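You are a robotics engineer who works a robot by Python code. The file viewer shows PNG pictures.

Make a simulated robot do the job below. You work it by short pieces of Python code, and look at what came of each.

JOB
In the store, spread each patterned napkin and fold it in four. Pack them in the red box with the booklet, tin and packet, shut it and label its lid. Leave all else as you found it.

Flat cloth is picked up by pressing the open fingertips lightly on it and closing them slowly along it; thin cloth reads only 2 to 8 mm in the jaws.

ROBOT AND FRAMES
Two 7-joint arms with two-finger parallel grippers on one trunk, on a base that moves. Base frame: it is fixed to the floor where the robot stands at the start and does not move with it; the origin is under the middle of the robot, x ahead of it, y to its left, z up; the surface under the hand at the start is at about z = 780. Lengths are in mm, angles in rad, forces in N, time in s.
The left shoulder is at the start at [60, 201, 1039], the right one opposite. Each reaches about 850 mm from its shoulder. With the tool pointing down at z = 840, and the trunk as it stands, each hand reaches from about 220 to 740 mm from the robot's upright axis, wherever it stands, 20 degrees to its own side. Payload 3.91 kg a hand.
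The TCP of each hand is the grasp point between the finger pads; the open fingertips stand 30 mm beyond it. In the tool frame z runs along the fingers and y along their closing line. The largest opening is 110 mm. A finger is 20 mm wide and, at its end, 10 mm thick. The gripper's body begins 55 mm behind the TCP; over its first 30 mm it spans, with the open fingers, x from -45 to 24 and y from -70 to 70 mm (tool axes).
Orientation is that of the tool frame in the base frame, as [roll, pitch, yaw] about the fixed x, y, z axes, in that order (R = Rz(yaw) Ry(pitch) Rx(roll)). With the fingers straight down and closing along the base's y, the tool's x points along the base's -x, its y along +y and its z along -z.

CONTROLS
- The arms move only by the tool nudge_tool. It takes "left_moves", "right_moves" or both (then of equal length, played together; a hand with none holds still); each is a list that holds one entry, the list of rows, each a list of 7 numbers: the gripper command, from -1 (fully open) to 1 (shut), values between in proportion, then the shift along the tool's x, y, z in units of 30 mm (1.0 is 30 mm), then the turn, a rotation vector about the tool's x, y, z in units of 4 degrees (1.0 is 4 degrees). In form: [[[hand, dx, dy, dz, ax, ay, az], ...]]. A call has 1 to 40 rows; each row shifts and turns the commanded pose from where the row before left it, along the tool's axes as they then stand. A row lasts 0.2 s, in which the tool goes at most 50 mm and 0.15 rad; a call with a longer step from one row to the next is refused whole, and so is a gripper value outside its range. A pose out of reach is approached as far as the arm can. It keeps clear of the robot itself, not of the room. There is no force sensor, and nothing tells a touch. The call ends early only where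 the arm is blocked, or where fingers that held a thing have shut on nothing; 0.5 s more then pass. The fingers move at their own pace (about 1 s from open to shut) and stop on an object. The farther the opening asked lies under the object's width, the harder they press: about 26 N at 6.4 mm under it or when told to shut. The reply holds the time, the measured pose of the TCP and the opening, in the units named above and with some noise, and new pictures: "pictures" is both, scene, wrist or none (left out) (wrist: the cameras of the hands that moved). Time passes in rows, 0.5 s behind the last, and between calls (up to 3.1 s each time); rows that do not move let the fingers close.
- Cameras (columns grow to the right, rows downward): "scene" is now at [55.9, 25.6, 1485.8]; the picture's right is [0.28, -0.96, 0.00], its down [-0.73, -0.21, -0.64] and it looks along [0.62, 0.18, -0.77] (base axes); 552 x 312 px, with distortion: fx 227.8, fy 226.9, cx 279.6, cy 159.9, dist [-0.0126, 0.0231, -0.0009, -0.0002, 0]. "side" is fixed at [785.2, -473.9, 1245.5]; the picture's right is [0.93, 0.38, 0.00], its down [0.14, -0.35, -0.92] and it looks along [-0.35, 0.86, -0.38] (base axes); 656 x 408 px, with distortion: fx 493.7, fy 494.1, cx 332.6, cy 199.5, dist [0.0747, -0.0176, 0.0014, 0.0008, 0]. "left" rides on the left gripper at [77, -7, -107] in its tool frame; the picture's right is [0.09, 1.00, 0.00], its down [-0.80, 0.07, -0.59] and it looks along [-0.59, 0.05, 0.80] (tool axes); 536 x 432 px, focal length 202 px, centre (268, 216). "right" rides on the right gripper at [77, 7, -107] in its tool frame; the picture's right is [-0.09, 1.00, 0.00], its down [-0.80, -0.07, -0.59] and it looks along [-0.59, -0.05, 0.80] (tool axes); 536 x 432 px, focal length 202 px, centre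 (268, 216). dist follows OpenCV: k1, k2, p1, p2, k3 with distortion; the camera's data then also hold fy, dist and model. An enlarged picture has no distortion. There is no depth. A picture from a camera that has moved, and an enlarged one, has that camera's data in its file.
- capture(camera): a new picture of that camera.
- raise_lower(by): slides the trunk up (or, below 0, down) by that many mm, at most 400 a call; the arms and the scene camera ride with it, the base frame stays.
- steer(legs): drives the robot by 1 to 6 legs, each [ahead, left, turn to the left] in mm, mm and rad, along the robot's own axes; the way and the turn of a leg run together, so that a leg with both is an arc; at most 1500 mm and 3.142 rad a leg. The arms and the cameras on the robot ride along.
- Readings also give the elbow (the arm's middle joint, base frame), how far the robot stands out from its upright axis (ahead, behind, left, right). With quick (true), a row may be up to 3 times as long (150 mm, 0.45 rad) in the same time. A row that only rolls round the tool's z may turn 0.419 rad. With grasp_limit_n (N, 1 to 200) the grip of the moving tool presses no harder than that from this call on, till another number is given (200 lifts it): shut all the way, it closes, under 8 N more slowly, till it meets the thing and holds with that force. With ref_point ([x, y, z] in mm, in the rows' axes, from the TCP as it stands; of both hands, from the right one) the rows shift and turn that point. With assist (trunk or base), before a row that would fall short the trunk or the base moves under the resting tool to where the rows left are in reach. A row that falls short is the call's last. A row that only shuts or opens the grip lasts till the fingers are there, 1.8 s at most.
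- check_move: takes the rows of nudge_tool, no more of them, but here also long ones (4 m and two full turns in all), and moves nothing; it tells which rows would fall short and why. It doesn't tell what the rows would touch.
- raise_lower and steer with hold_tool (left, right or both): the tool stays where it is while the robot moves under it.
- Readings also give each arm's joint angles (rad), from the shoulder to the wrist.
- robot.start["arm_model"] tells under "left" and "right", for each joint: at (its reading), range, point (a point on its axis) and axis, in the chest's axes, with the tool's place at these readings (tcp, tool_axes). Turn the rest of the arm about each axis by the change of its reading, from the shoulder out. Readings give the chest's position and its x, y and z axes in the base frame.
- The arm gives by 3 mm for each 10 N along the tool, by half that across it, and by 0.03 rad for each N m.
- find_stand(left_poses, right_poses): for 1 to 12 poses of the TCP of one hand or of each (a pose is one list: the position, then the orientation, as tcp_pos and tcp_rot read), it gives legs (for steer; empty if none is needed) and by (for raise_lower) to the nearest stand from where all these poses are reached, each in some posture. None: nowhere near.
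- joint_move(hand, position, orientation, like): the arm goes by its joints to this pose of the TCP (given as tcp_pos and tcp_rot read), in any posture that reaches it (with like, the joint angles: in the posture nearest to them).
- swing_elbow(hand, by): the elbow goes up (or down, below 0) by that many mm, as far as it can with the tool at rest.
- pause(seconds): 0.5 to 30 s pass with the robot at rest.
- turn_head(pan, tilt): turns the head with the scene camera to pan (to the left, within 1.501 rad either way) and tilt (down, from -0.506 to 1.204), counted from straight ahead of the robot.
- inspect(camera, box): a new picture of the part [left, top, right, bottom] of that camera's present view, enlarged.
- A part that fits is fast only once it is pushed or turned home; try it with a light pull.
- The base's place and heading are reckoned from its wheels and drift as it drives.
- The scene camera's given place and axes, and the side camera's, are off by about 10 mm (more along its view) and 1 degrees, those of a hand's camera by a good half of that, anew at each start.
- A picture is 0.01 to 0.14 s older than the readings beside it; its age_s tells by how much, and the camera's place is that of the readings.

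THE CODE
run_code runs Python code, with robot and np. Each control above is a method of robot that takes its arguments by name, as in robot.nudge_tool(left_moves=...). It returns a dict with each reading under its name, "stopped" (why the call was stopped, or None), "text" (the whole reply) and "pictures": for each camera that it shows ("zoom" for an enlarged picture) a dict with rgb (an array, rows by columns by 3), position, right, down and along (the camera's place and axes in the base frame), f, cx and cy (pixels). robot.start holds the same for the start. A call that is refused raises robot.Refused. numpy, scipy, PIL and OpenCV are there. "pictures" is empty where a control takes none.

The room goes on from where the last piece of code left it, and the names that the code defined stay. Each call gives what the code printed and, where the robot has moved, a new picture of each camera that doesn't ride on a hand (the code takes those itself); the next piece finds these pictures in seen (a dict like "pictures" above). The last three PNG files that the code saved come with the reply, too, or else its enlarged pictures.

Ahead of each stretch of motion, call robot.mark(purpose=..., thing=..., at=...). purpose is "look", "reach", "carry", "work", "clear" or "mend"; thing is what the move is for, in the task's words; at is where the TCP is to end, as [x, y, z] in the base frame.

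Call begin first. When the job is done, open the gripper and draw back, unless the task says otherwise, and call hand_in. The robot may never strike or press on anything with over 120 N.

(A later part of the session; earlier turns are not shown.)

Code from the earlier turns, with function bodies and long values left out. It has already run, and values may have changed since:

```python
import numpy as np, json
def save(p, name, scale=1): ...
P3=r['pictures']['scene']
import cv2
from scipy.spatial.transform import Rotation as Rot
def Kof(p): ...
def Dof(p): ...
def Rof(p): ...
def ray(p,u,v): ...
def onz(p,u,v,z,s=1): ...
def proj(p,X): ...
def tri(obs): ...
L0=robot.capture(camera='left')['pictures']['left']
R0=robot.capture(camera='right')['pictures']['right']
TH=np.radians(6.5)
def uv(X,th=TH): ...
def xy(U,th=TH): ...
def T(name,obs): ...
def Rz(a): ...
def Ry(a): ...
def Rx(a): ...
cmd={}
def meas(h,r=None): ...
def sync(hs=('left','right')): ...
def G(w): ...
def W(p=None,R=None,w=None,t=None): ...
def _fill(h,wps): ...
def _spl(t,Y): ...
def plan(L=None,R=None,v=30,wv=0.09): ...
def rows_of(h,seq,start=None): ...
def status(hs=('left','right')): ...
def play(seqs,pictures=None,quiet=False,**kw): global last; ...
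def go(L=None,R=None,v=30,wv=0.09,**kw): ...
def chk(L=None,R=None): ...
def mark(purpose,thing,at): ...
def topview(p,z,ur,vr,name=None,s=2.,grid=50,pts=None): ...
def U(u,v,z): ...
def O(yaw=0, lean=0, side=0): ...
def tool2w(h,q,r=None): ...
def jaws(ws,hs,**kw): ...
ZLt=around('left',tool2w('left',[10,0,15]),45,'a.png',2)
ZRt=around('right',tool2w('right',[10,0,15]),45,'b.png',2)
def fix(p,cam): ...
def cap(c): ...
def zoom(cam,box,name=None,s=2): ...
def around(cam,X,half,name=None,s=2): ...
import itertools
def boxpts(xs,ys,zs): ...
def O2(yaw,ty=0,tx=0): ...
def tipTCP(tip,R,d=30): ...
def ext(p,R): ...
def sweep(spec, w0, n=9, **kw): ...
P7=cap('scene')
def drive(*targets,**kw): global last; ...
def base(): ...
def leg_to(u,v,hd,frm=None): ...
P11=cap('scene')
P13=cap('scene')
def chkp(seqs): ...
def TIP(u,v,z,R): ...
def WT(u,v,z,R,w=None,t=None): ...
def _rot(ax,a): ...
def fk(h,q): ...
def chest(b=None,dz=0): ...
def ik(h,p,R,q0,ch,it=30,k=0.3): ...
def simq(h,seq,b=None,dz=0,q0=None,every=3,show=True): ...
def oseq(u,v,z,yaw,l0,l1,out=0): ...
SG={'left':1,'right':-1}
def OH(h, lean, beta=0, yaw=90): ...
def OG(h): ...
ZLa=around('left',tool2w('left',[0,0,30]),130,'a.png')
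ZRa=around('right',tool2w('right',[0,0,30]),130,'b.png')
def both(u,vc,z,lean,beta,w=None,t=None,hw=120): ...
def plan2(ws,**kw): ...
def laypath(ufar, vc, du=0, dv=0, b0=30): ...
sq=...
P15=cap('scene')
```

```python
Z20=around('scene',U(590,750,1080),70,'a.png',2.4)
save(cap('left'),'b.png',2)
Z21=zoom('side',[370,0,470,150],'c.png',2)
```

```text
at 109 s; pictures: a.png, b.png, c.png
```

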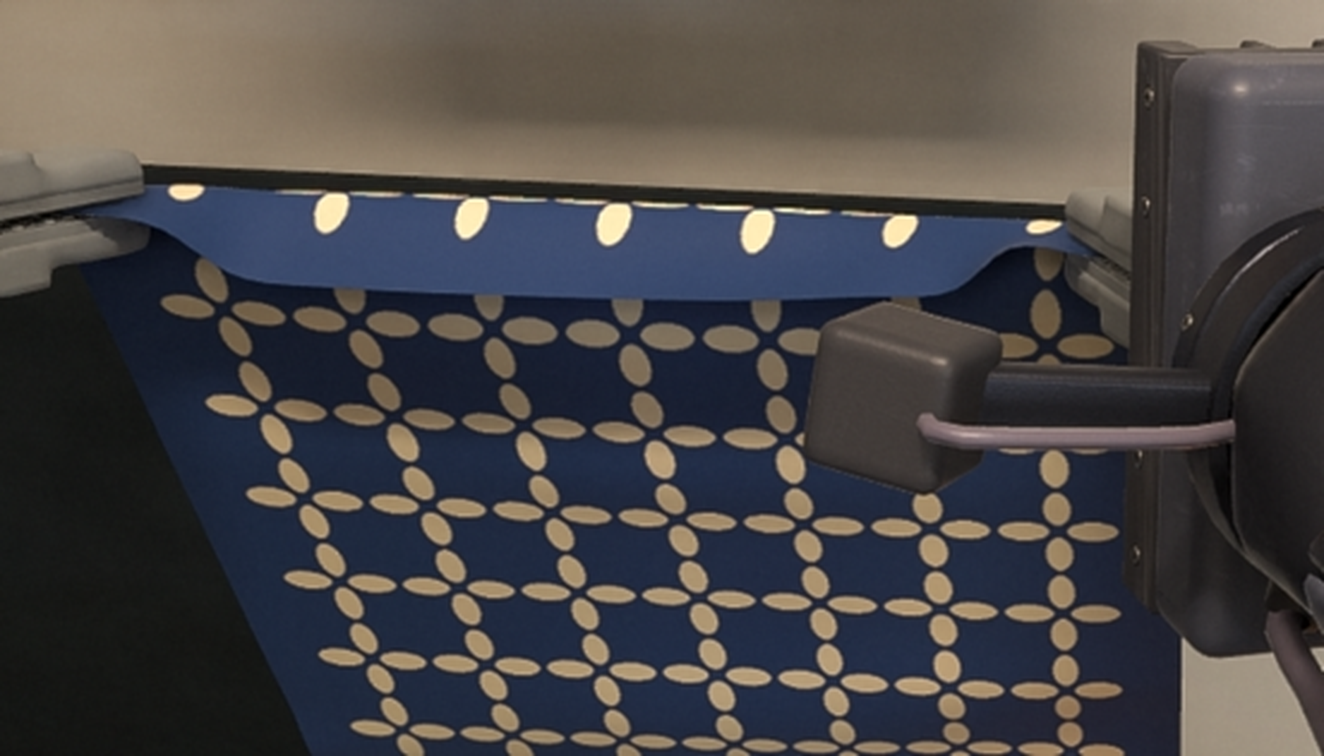

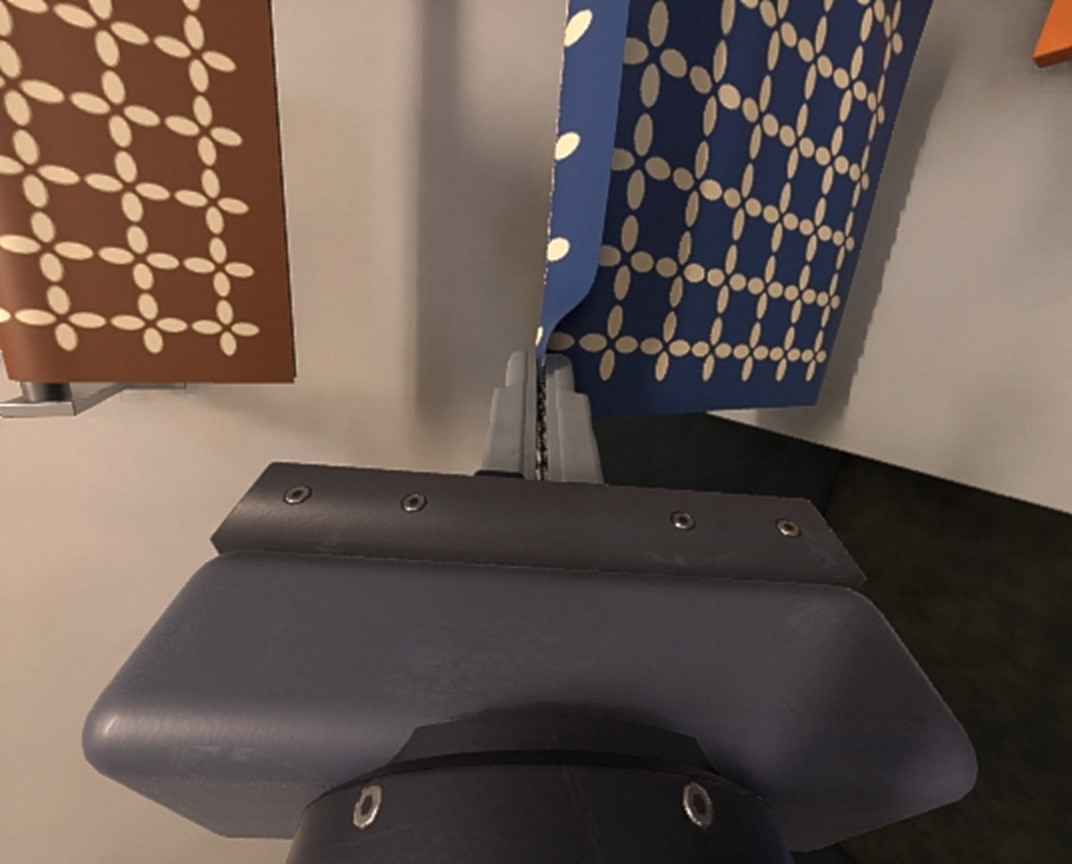

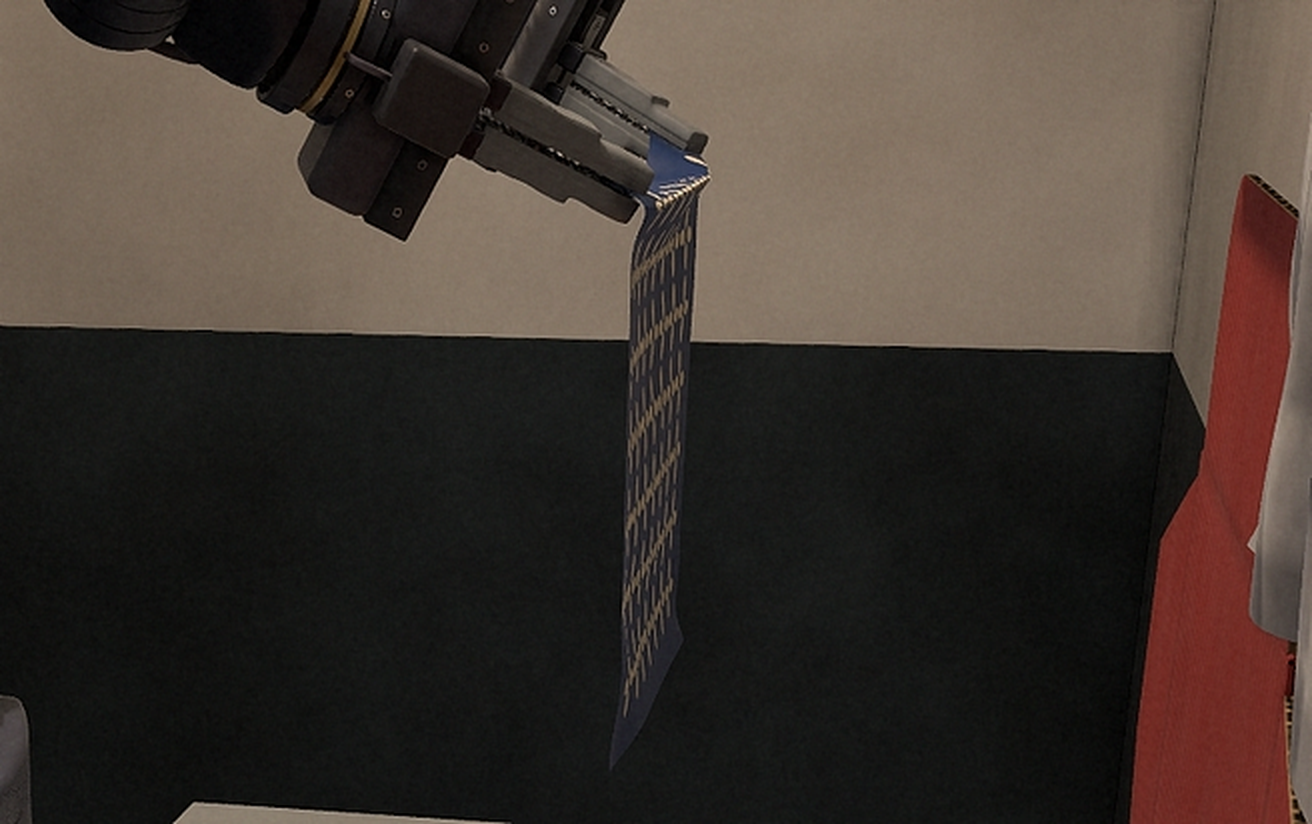

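```python
status()
wt=T('wing tip',[(P15,873,288,2.5),(P13,708,352,2.5)])
T('wing root top',[(P15,980,262,2.5),(P13,790,336,2.5)])
T('flap TL',[(P15,1020,196,2.5),(P13,803,281,2.5)])
T('brown BR',[(P15,701,143,2.5),(P13,530,226,2.5)])
def surf(xs,ys,zs,st=12):
    g=[np.linspace(a,b,max(2,int(abs(b-a)/st)+1)) for a,b in (xs,ys,zs)]
    P=np.array(list(itertools.product(*g))); m=np.zeros(len(P),bool)
    for i,(a,b) in enumerate((xs,ys,zs)): m|=np.isclose(P[:,i],a)|np.isclose(P[:,i],b)
    return P[m]
BODY=np.vstack([surf((-24,24),(-70,70),(-112,-55)),surf((-45,-24),(-28,28),(-112,-60)),surf((62,100),(-26,26),(-128,-90)),
                np.array([[48*np.cos(a),48*np.sin(a),z] for a in np.arange(0,6.28,.3) for z in np.arange(-115,-255,-15)])])
RUV=Rz(-np.degrees(TH))
def bodyuv(p,R): return RUV.apply(p+R.apply(BODY))
def dbox(X,lo,hi): return np.linalg.norm(np.maximum(np.maximum(np.array(lo)-X,X-np.array(hi)),0),axis=1).min()
OBS={'table':([285,-130,700],[895,952,780]),'wall':([912,-999,0],[999,2000,2000]),'packet':([422,470,780],[556,652,802]),
     'box':([572,-2,780],[778,303,913]),'lid':([772,-2,913],[782,303,1190]),'wingL':([772,303,935],[782,402,1110]),
     'brown':([745,610,1237],[776,900,1385]),'green':([742,-5,1237],[774,282,1385]),'rod':([748,-130,1350],[772,930,1380])}
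def clear(seqs,obs=None):
    for h,sq_ in seqs.items():
        d={}
        for i,s_ in enumerate(sq_):
            X=bodyuv(s_[0],s_[1])
            for k,(lo,hi) in (obs or OBS).items():
                x=dbox(X,lo,hi)
                if k not in d or x<d[k][0]: d[k]=(round(float(x)),i)
        print(' ',h,'clearance',{k:v for k,v in d.items() if v[0]<45})
def laypath(ufar,vc,pre=True,bh=22,be=33):
    e=ufar-254
    ws=[both(ufar-150,vc+45,1100,68,bh+3),both(ufar-25,vc+3,1068,70,bh),both(ufar+6,vc,1042,68,bh),both(ufar-24,vc,1020,63,bh+2),
        both(e+112,vc,890,42,be-3),both(e+28,vc,822,22,be),both(e,vc,803,17,be),both(e+2,vc,792,16,be,t=1.5)]
    return ws if pre else ws[1:]
sq=plan2(laypath(860,635),v=24,wv=0.09); chkp(sq); clear(sq)
```

```text
left uvz [ 547.7  878.7 1163.8] err [ 0.1 -0.4  0.1] rot err 0.0 w 1.7 elbow [  72.  998. 1289.] q [2.244, 0.433, 2.231, 2.011, -0.026, 0.435, 1.011]
right uvz [ 546.3  616.  1163.5] err [ 0.  -0.5  0.1] rot err 0.0 w 2.0 elbow [ 121.  409. 1374.] q [-1.84, 0.433, -1.295, 2.033, 2.656, -0.066, -0.744]
wing tip [ 721.8  483.5 1059.6] uv [ 771.9  398.7 1059.6] [2.5, 2.5]
wing root top [ 724.3  368.3 1105.8] uv [ 761.3  283.9 1105.8] [0.0, 0.0]
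flap TL [ 716.8  359.  1193.1] uv [ 752.8  275.6 1193.1] [0.8, 0.8]
brown BR [ 658.4  696.8 1251.8] uv [ 733.   617.8 1251.8] [0.1, 0.1]
30 rows: every row is in reach
  left clearance {}
  right clearance {'packet': (34, 29), 'wingL': (18, 14)}
at 109 s; pictures: scene, side
```

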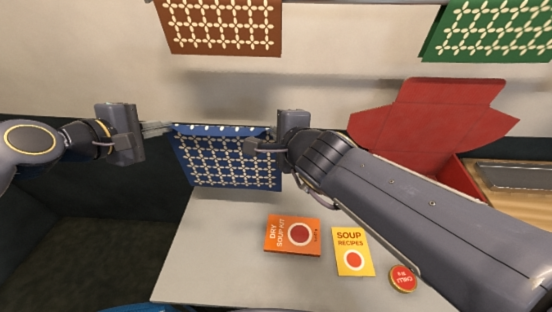

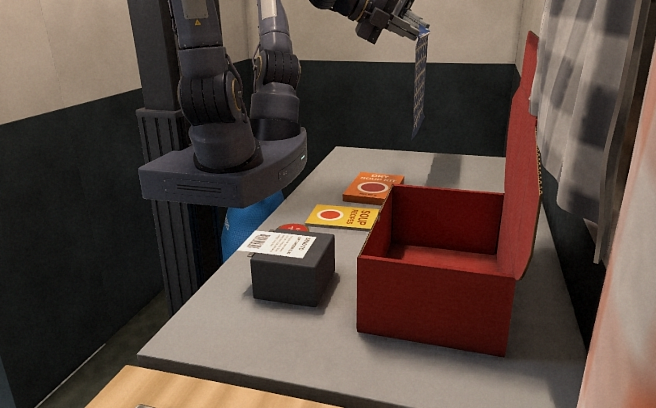

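```python
ws=laypath(860,635)
sq=plan2(ws[:-2],v=24,wv=0.09)
mark('carry','blue patterned napkin',ws[-1]['left']['p'])
play(sq)
Z22=around('scene',U(720,635,790),85,'a.png',2.4)
save(cap('left'),'b.png',2)
Z23=zoom('side',[380,110,560,222],'c.png',2)
```

```text
rows 27 t 115.4
left uvz [625.6 771.1 845.1] err [ 1.  -0.2 -0.2] rot err 0.3 w 1.7 elbow [ 360.  993. 1219.] q [0.581, 0.78, 0.454, 1.777, 0.045, 0.384, 1.068]
right uvz [625.  499.  845.1] err [ 0.4  0.3 -0.2] rot err 0.2 w 2.0 elbow [ 399.  440. 1269.] q [-0.497, 0.946, -0.712, 1.812, 1.504, 0.757, 0.227]
at 116 s; pictures: scene, side, a.png, b.png, c.png
```

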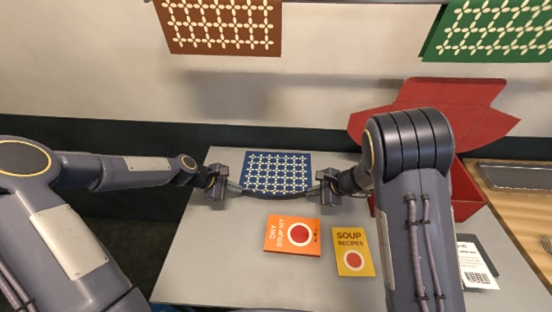

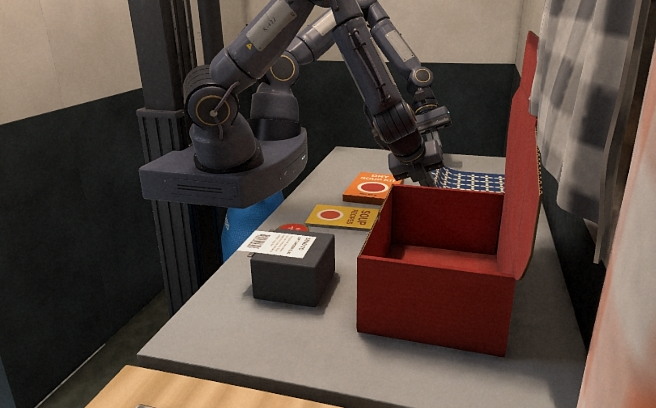

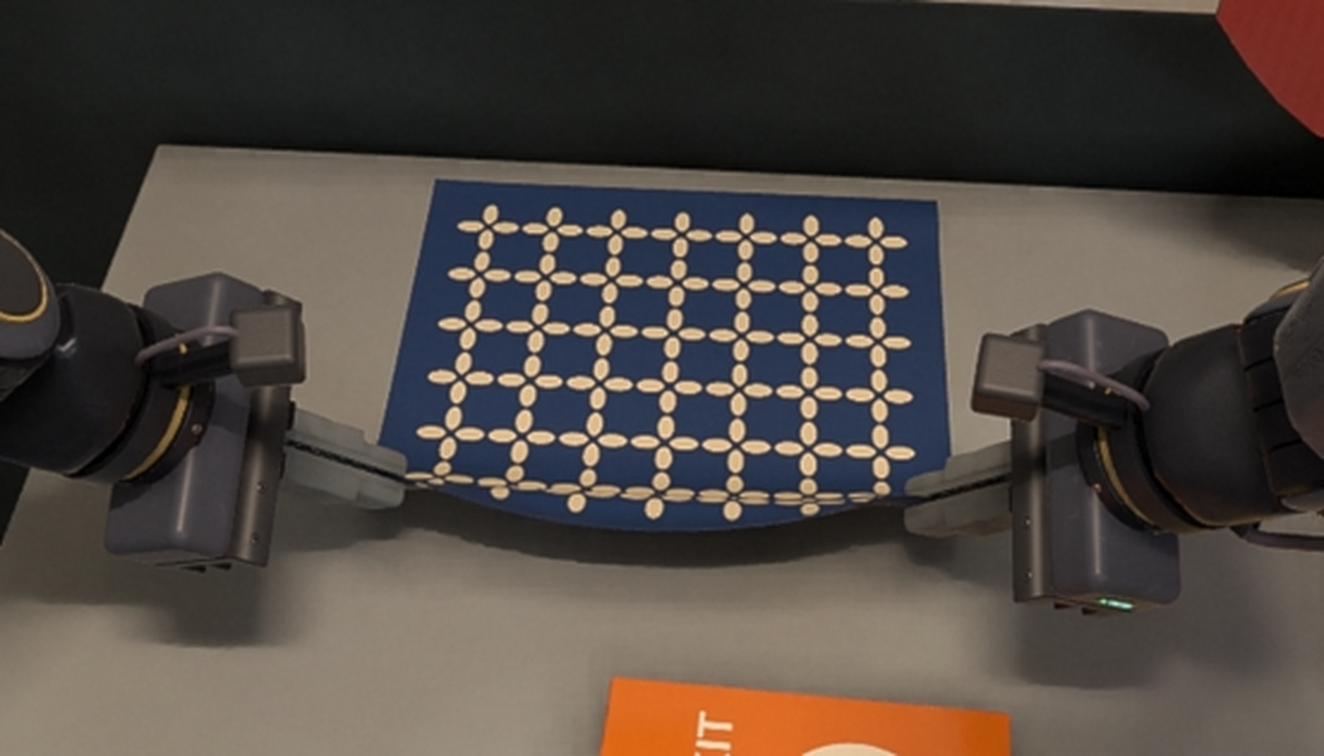

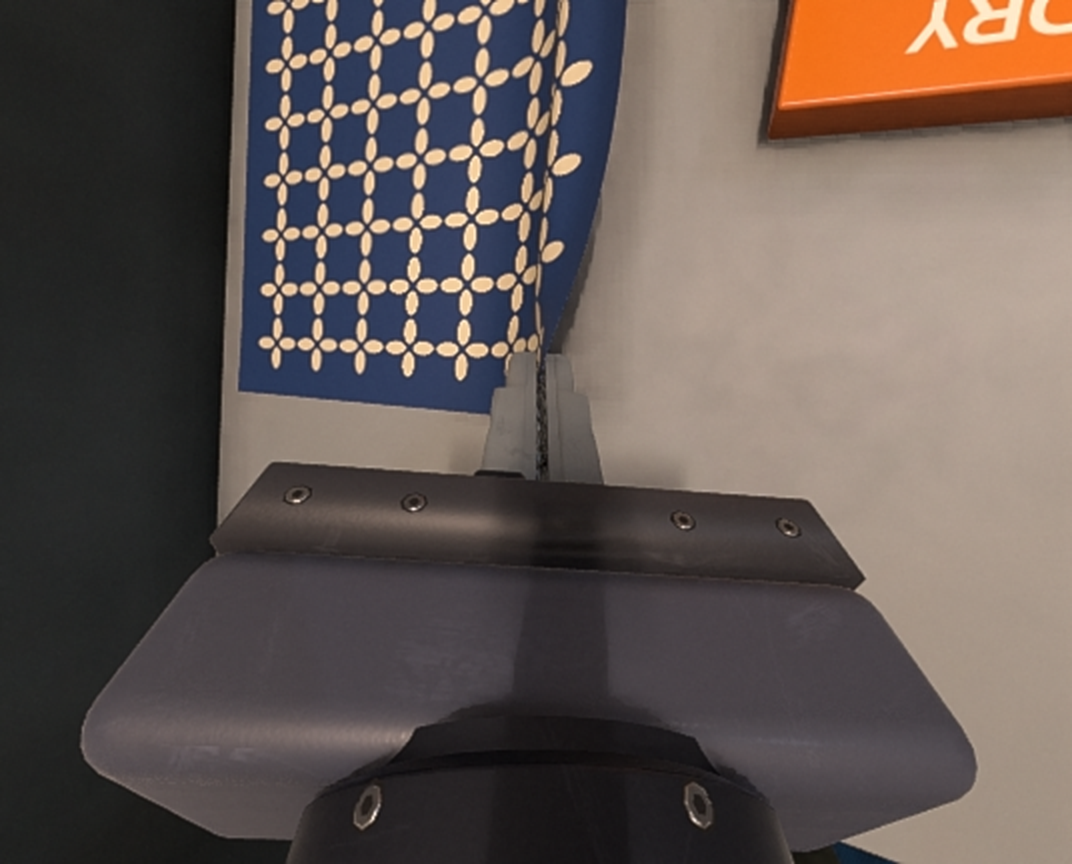

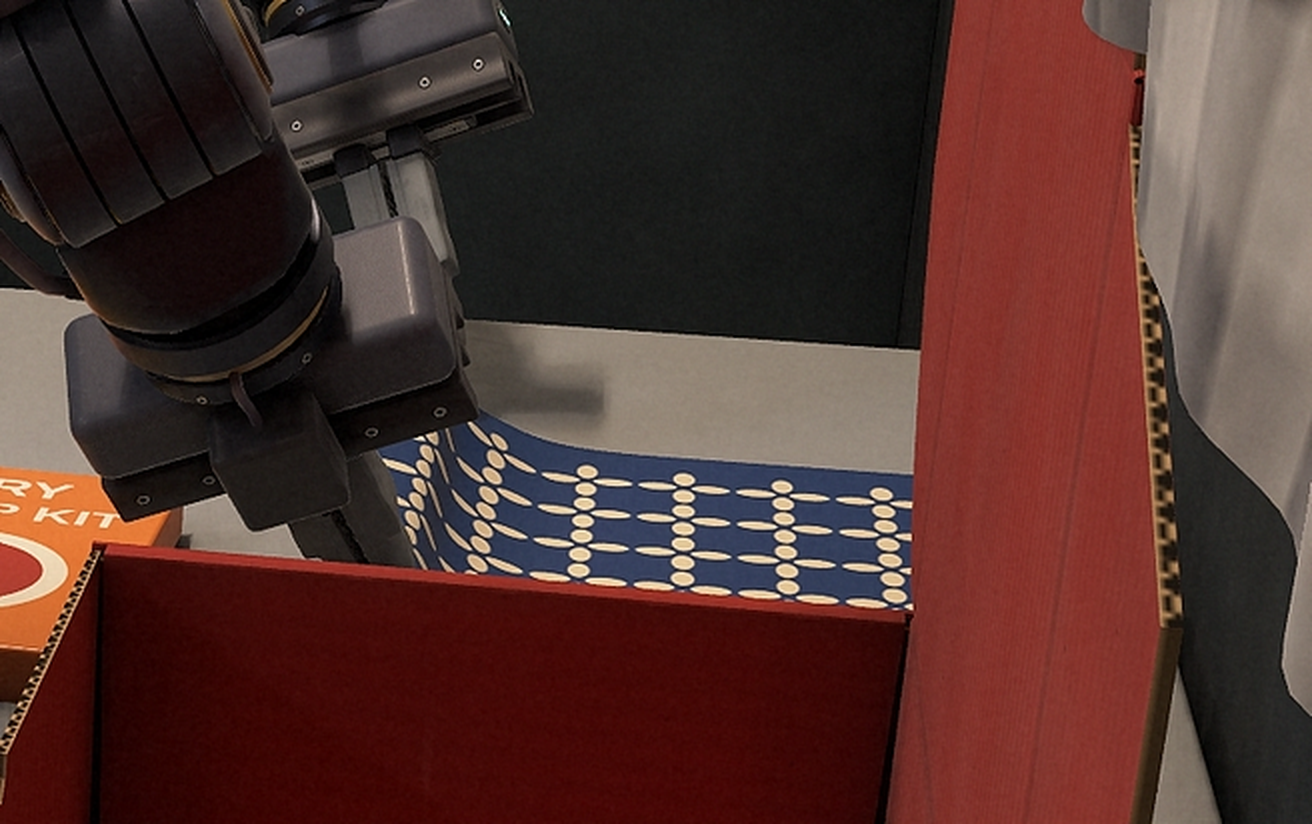

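```python
print([uv(onz(Z22,*q,782,2.4)) for q in [(437,181),(937,202),(160,146)]])
ws=[both(609,635,803,18,33,0),both(606,635,794,16,33,0,t=1.5)]
play(plan2(ws,v=14),quiet=True)
mark('clear','blue patterned napkin',TIP(610,785,870,OH('left',12,22)))
ws=[both(605,635,797,16,33,34,t=3),both(603,635,825,15,31,44,hw=137,t=2),both(625,635,880,12,22,60,hw=150)]
play(plan2(ws,v=18))
Z22=around('scene',U(720,635,790),75,'a.png',2.4)
topview(Z22,782,(540,900),(440,840),'b.png',3,grid=20)
save(cap('left'),'c.png',2)
```

```text
[array([867.6, 772.6, 782. ]), array([864. , 490.4, 782. ]), array([888.7, 936.6, 782. ])]
rows 9 t 121.4
left uvz [619.9 796.4 906. ] err [ 0.7  0.2 -1.2] rot err 0.2 w 59.6 elbow [ 340.  933. 1285.] q [0.279, 0.585, 0.183, 1.696, -0.059, 0.679, 1.405]
right uvz [618.9 473.  906.7] err [-0.3 -0.8 -0.5] rot err 0.2 w 59.9 elbow [ 354.  478. 1297.] q [-0.733, 0.895, -0.988, 1.73, 1.054, 0.887, 0.806]
at 121 s; pictures: scene, side, a.png, b.png, c.png
```

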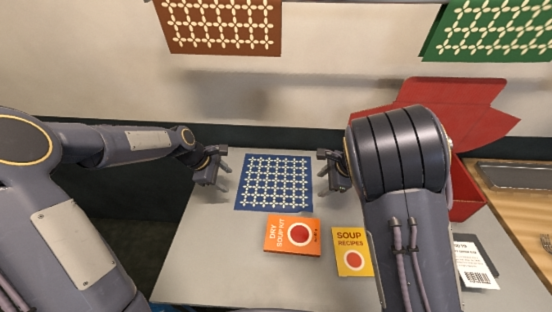

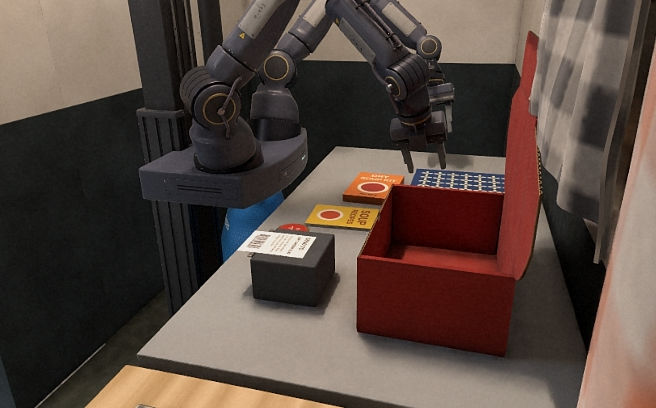

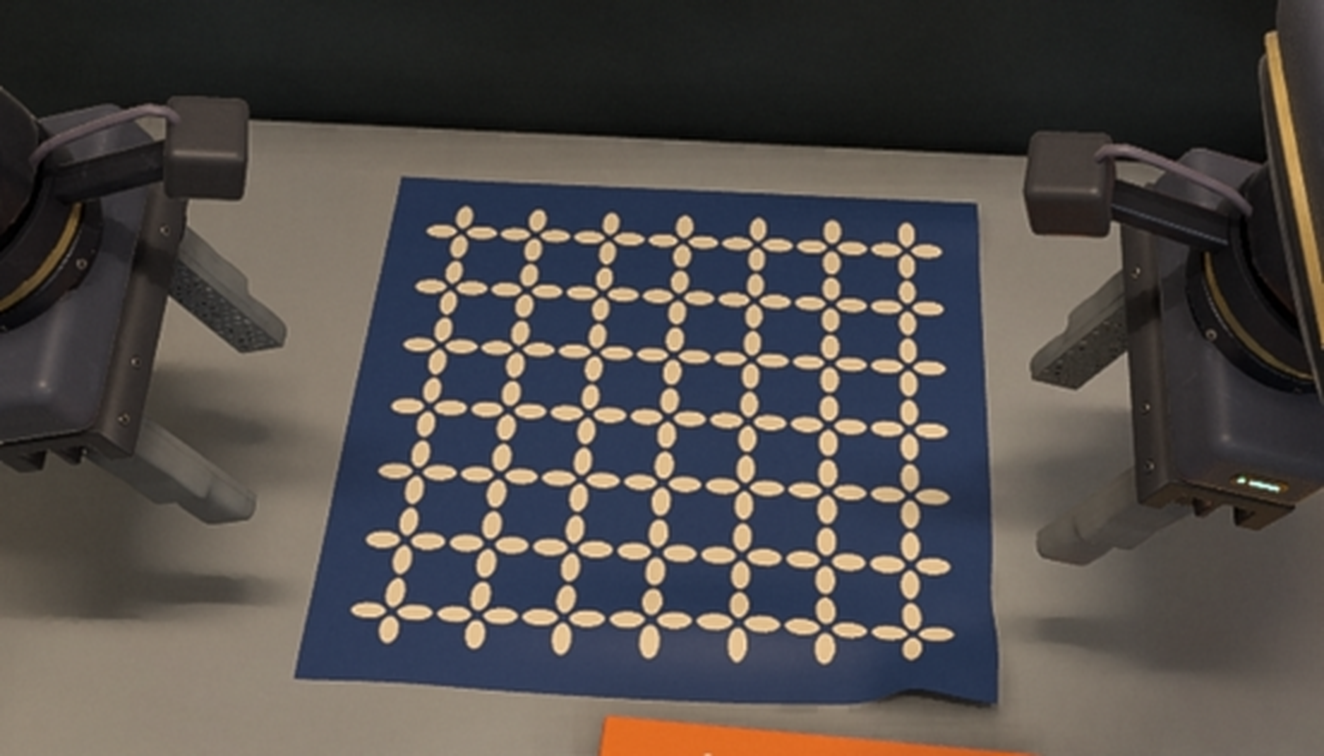

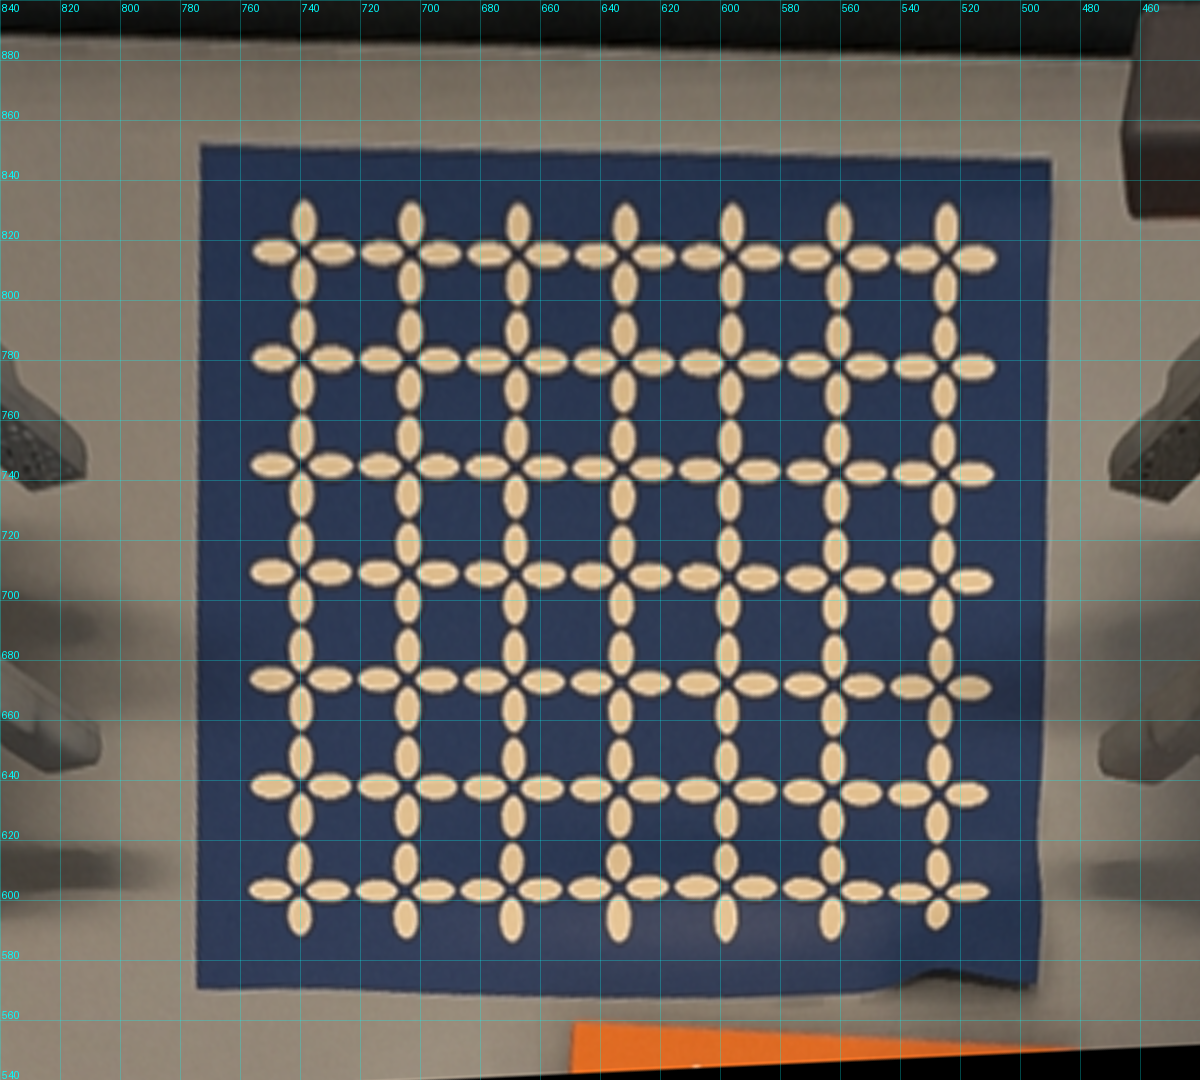

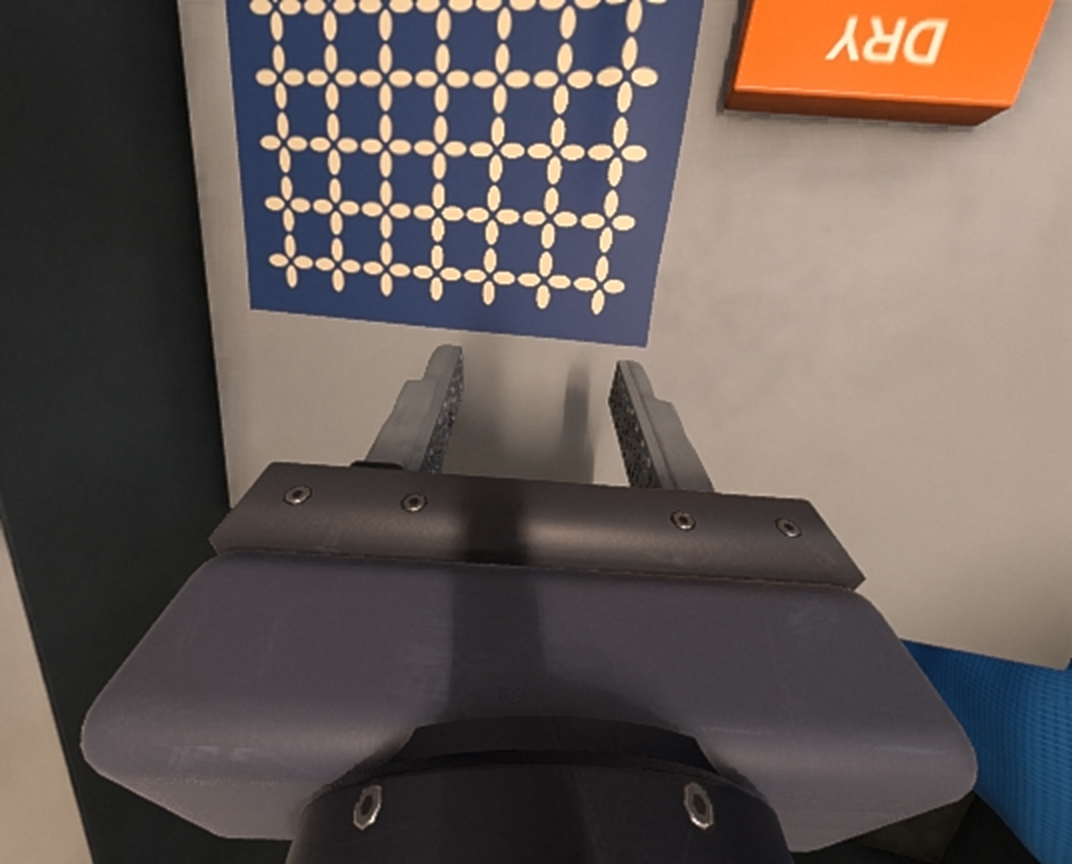

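```python
from scipy import ndimage as ndi
def flowers(p,ur,vr,z=782,s=2.):
    # flower centres of a flat napkin, in room axes
    im=topview(p,z,ur,vr,None,s).astype(np.float32); g=im.min(2)
    t=np.zeros((int(34*s)|1,)*2,np.float32); c=t.shape[0]//2
    for dx,dy,a in ((9.5,0,0),(-9.5,0,0),(0,9.5,90),(0,-9.5,90)):
        cv2.ellipse(t,(int(round(c+dx*s)),int(round(c+dy*s))),(int(7.5*s),int(4*s)),a,0,360,1,-1)
    m=cv2.matchTemplate(g,t,cv2.TM_CCOEFF_NORMED); pk=(m==ndi.maximum_filter(m,int(20*s)))&(m>0.7)
    out=[]
    for y,x in zip(*np.nonzero(pk)):
        if 0<y<m.shape[0]-1 and 0<x<m.shape[1]-1:
            dy=(m[y-1,x]-m[y+1,x])/(2*(m[y-1,x]-2*m[y,x]+m[y+1,x])); dx=(m[y,x-1]-m[y,x+1])/(2*(m[y,x-1]-2*m[y,x]+m[y,x+1]))
            out.append([ur[1]-(y+dy+c+.5)/s,vr[1]-(x+dx+c+.5)/s])
    return np.array(out)
def gridfit(F,c0):
    ij=np.round((F-c0)/35.); A=np.c_[np.ones(len(F)),ij]; co=np.linalg.lstsq(A,F,rcond=None)[0]
    return len(F),co.round(2).tolist(),float(np.abs(A@co-F).max().round(1))
Lb=cap('left'); Rb=cap('right'); CAL=[('scene',Z22),('left',Lb),('right',Rb)]
for nm,p_ in CAL: print(nm,gridfit(flowers(p_,(540,900),(440,840)),np.array([711,635])))
def pin2(u,vl,vr,z,lean,beta,w=None,t=None):
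    return {'left':WT(u,vl,z,OH('left',lean,beta),w,t),'right':WT(u,vr,z,OH('right',lean,beta),w,t)}
sq=plan2([pin2(700,772,498,850,3,12,76),pin2(712,767,503,800,0,8,76),pin2(712,767,503,781,0,8,76)],v=20); chkp(sq); clear(sq)
```

```text
scene (49, [[708.29, 632.67], [35.38, -0.33], [0.39, 35.57]], 2.4)
left (28, [[709.52, 637.75], [33.74, -0.32], [0.32, 33.87]], 1.0)
right (28, [[713.83, 636.37], [35.23, -0.38], [0.37, 35.18]], 1.3)
8 rows: every row is in reach
  left clearance {}
  right clearance {'wingL': (39, 7)}
at 121 s; pictures: scene, side
```

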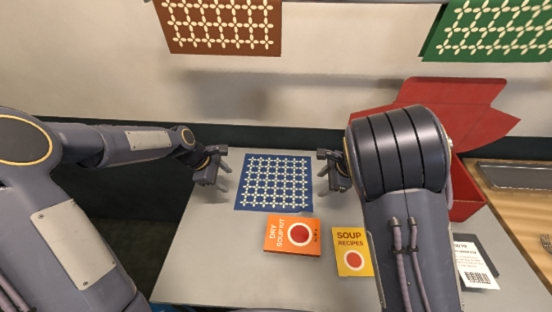

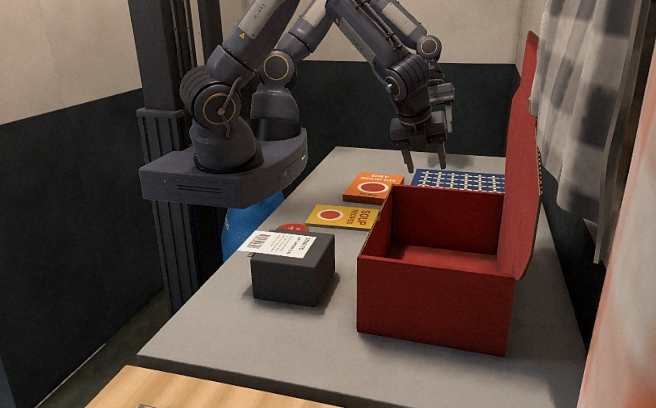

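```python
from scipy.optimize import least_squares
def rawcam(p): 
    if 'raw_R' in p: return p['raw_position'],p['raw_R']
    return np.array(p.get('raw_position',p['position']),float),Rof(p)
def withcal(p,d):
    o,Rm=rawcam(p); R2=Rm@Rot.from_rotvec(np.radians(d[3:6])).as_matrix(); q=dict(p)
    q.update(position=o+Rm@d[:3],right=R2[:,0],down=R2[:,1],along=R2[:,2],raw_position=o,raw_R=Rm); return q
GRIDS=[]   # (group, cam, picture, ij, pixels)
def addgrid(group,cam,p,ur,vr,c0,skip=None):
    F=flowers(p,ur,vr); ij=np.round((F-np.array(c0))/35.)
    if skip is not None: k=np.array([not skip(a) for a in ij]); F=F[k]; ij=ij[k]
    px=proj(p,np.array([U(a,b,782) for a,b in F])); GRIDS.append((group,cam,p,ij,px)); return len(F)
for nm,p_ in CAL: print(nm,addgrid(0,nm,p_,(540,900),(440,840),(711,635),skip=lambda a:a[0]<-2.5))
# fingertip marks: camera pose in the tool frame is fixed
def tipobs(cam,p,rr,pts,px):
    q,Rr=meas(cam,rr) if rr is not None else (None,None); return (cam,p,np.array([q+Rr.apply(a) for a in pts]),(np.array(px,float)+.5)/2-.5)
def toolpose_from(p,cam):
    o,Rm=rawcam(p); o0,R0_=rawcam(L0 if cam=='left' else R0); q,Rr=meas(cam,robot.start)
    M=Rm@R0_.T; return o+M@(q-o0),Rot.from_matrix(M)*Rr
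TIPS=[]
for cam,p_,pts,px in [('left',ZLt,[[10,-17.4,30],[10,17.4,30]],[(281,250),(822,299)]),('right',ZRt,[[10,0,30]],[(640,354)]),
                      ('left',ZLa,[[10,-16.4,30],[10,16.4,30]],None),('right',ZRa,[[10,-17.2,30],[10,17.2,30]],[(431,388),(628,372)]),
                      ('left',L0,[[10,-55.4,30],[10,55.4,30]],[(396,342),(682,366)]),('right',R0,[[10,-55.4,30],[10,55.4,30]],[(400,376),(700,353)])]:
    if px is None: continue
    q,Rr=toolpose_from(p_,cam); TIPS.append((cam,p_,np.array([q+Rr.apply(a) for a in pts]),(np.array(px,float)+.5)/2-.5))
CAMS=['left','right','scene']
def calres(x,G0):
    d={c:x[6*i:6*i+6] for i,c in enumerate(CAMS)}; res=[]
    for i,c in enumerate(CAMS):
        sp,sr=(4,0.45) if c!='scene' else (7,0.7); res+=[d[c][:3]/sp,d[c][3:]/sr]
    sp_=x[18]; res.append([(sp_-35)/0.1]); zt=x[19]; res.append([(zt-781.5)/0.7])
    for g,c,p,ij,px in GRIDS:
        u0,v0,a=x[20+3*g:23+3*g]; Q=ij*sp_@np.array([[np.cos(a),np.sin(a)],[-np.sin(a),np.cos(a)]])+[u0,v0]
        X=Rz(np.degrees(TH)).apply(np.c_[Q,np.full(len(Q),zt)]); pc=withcal(p,d[c]); dist=np.linalg.norm(X-pc['position'],axis=1)
        res.append(((proj(pc,X)-px)/p['f']*dist[:,None]/0.8).ravel())
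    for c,p,X,px in TIPS: res.append(((proj(withcal(p,d[c]),X)-px)/p['f']*150/0.5).ravel())
    return np.concatenate([np.ravel(a) for a in res])
G0=[[711,635,0]]
sol=least_squares(calres,np.r_[np.zeros(18),35,781.5,np.ravel(G0)],args=(G0,))
CALD={c:sol.x[6*i:6*i+6] for i,c in enumerate(CAMS)}
with np.printoptions(precision=2): print(CALD,sol.x[18:],'rms',np.sqrt(np.mean(sol.fun**2)),sol.fun[-18:])
def fix(p,cam):
    if cam in CALD: p.update(withcal(p,CALD[cam]))
    p['cam']=cam; return p
for nm,p_ in CAL: print(nm,gridfit(flowers(fix(dict(p_),nm),(540,900),(440,840)),np.array([711,635])))
```

```text
scene 42
left 24
right 24
{'left': array([ 0.  ,  3.53, -6.35, -0.27, -0.29, -0.24]), 'right': array([-4.11, -2.56,  1.89, -0.21, -0.44, -0.18]), 'scene': array([-3.81, -2.67, 20.25, -0.1 ,  0.1 , -0.13])} [ 34.88 781.08 712.31 634.74  -0.01] rms 0.3858334555093763 [ 0.61  0.1  -0.45 -0.36 -0.68  0.49  0.92 -0.28 -0.71  0.14  0.47 -0.39
 -0.45 -0.2  -0.15 -0.54  0.61 -0.68]
scene (49, [[711.88, 634.68], [34.63, -0.31], [0.29, 34.87]], 2.3)
left (28, [[712.07, 635.21], [34.67, -0.27], [0.27, 34.67]], 0.9)
right (28, [[711.95, 634.39], [34.67, -0.44], [0.29, 34.72]], 1.1)
at 121 s; pictures: none, as the robot has not moved
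```

```python
def pin2(ul,ur_,vl,vr,z,lean,beta,w=None,t=None):
    return {'left':WT(ul,vl,z,OH('left',lean,beta),w,t),'right':WT(ur_,vr,z,OH('right',lean,beta),w,t)}
ws=[pin2(700,698,770,499,845,3,6,64),pin2(713,711,765,504.5,803,0,0,64),pin2(713,711,765,504.5,781,0,0,64,t=2.5)]
mark('reach','blue patterned napkin, middle of both side edges',ws[-1]['left']['p'])
sq=plan2(ws,v=20)
if 'every row' in chkp(sq): play(sq)
ZLc=around('left',tool2w('left',[0,0,30]),110,'a.png'); ZRc=around('right',tool2w('right',[0,0,30]),110,'b.png')
```

```text
10 rows: every row is in reach
rows 10 t 123.8
left uvz [714.1 764.8 811. ] err [ 1.1 -0.2  0. ] rot err 0.3 w 62.7 elbow [ 459.  821. 1193.] q [-0.068, 1.093, -0.091, 1.112, -0.328, 0.97, 1.789]
right uvz [711.2 504.3 811.5] err [ 0.2 -0.2  0.5] rot err 0.1 w 62.7 elbow [ 430.  555. 1149.] q [-0.63, 1.442, -1.082, 1.045, 0.831, 1.136, 1.389]
at 124 s; pictures: scene, side, a.png, b.png
```

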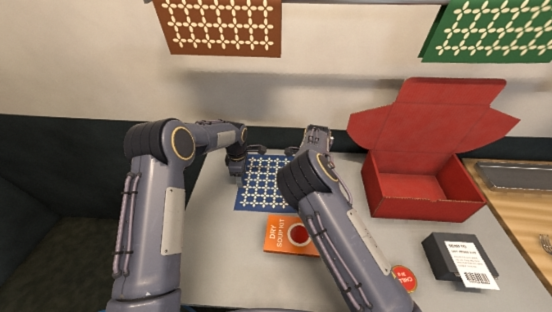

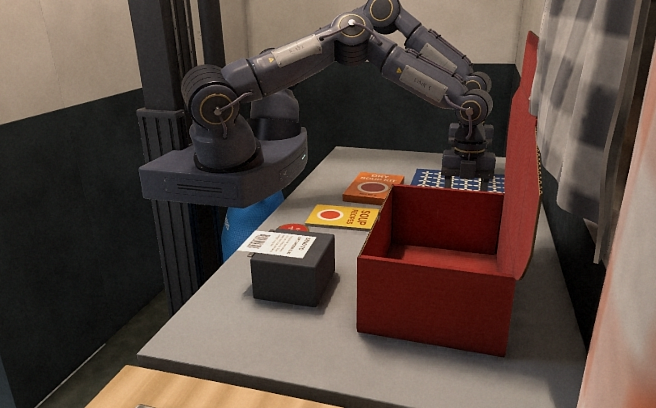

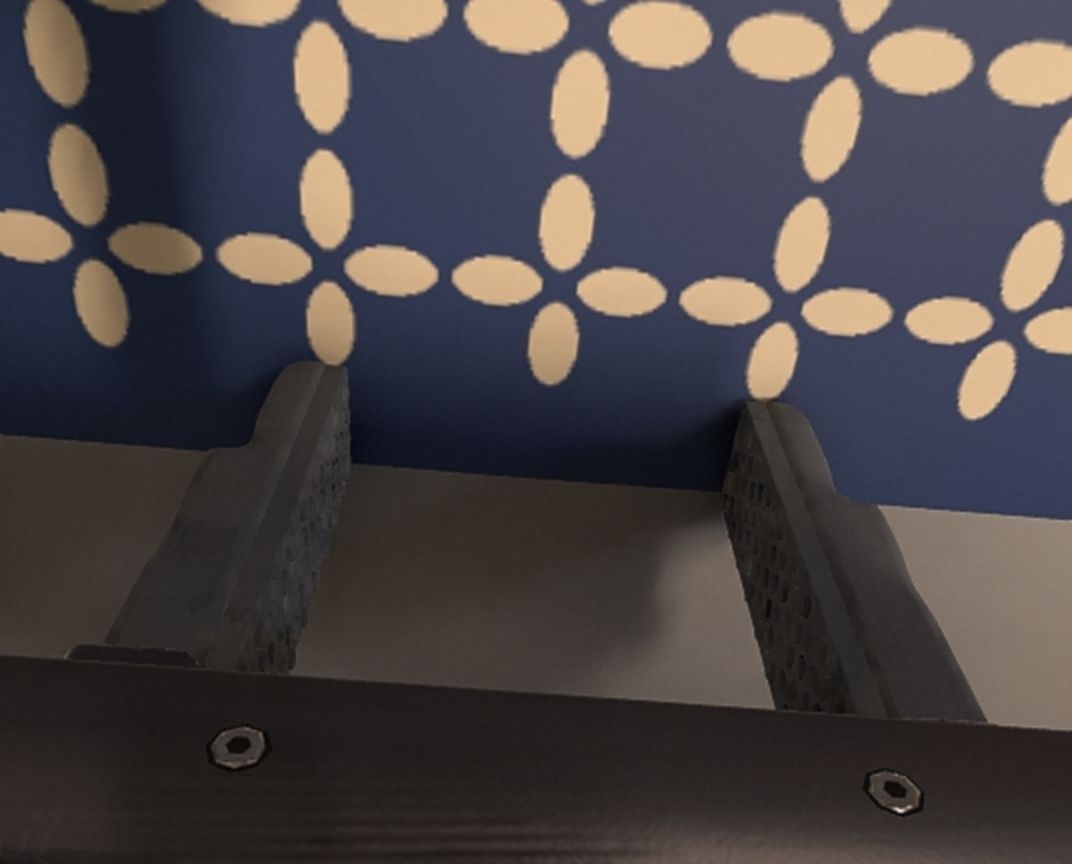

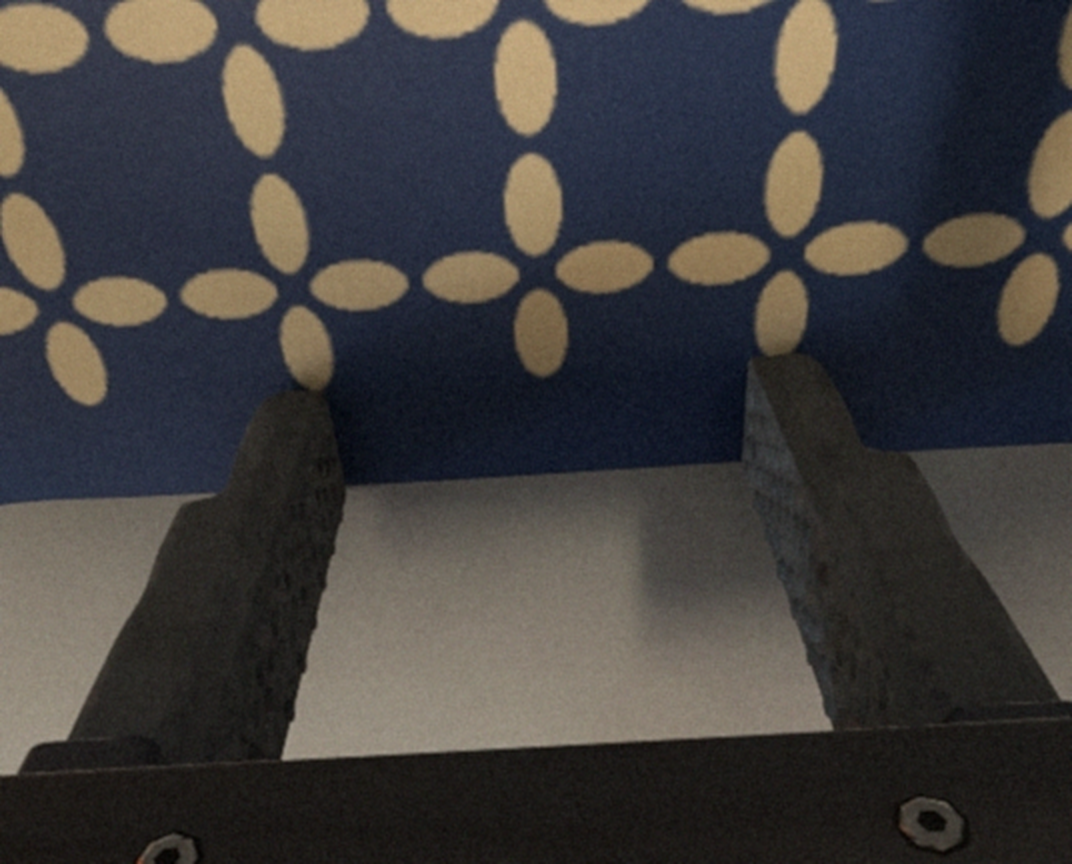

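```python
def close_slow(hs,w0,dz=-1.8,n=10,shift=None,**kw):
    seqs={}
    for h in hs:
        p,R=cmd[h]; ws_=[w0]+list(np.linspace(w0,9,n+1)[1:])+[0,0,0]; sq_=[]
        for i,w in enumerate(ws_):
            f=min(1,i/(n+1.)); off=np.zeros(3) if shift is None else np.array(shift[h])*f
            sq_.append((p+off+[0,0,dz+(0.03 if i%2 else 0)+(max(0,i-n)*0.3)],R,G(w)))
        seqs[h]=sq_
    return play(seqs,**kw)
mark('work','blue patterned napkin, first fold',cmd['left'][0])
close_slow(['left','right'],64)
ZLc=around('left',tool2w('left',[0,0,30]),150,'a.png'); ZRc=around('right',tool2w('right',[0,0,30]),150,'b.png')
Z23=zoom('side',[380,110,560,222],'c.png',2)
```

```text
rows 14 t 129.4
left uvz [714.4 764.8 810.9] err [ 1.4 -0.2  0.8] rot err 0.2 w 1.7 elbow [ 460.  820. 1193.] q [-0.07, 1.093, -0.093, 1.11, -0.326, 0.97, 1.787]
right uvz [711.4 504.1 811.5] err [ 0.4 -0.4  1.4] rot err 0.3 w 1.7 elbow [ 429.  554. 1149.] q [-0.628, 1.438, -1.077, 1.047, 0.829, 1.133, 1.382]
at 129 s; pictures: scene, side, a.png, b.png, c.png
```

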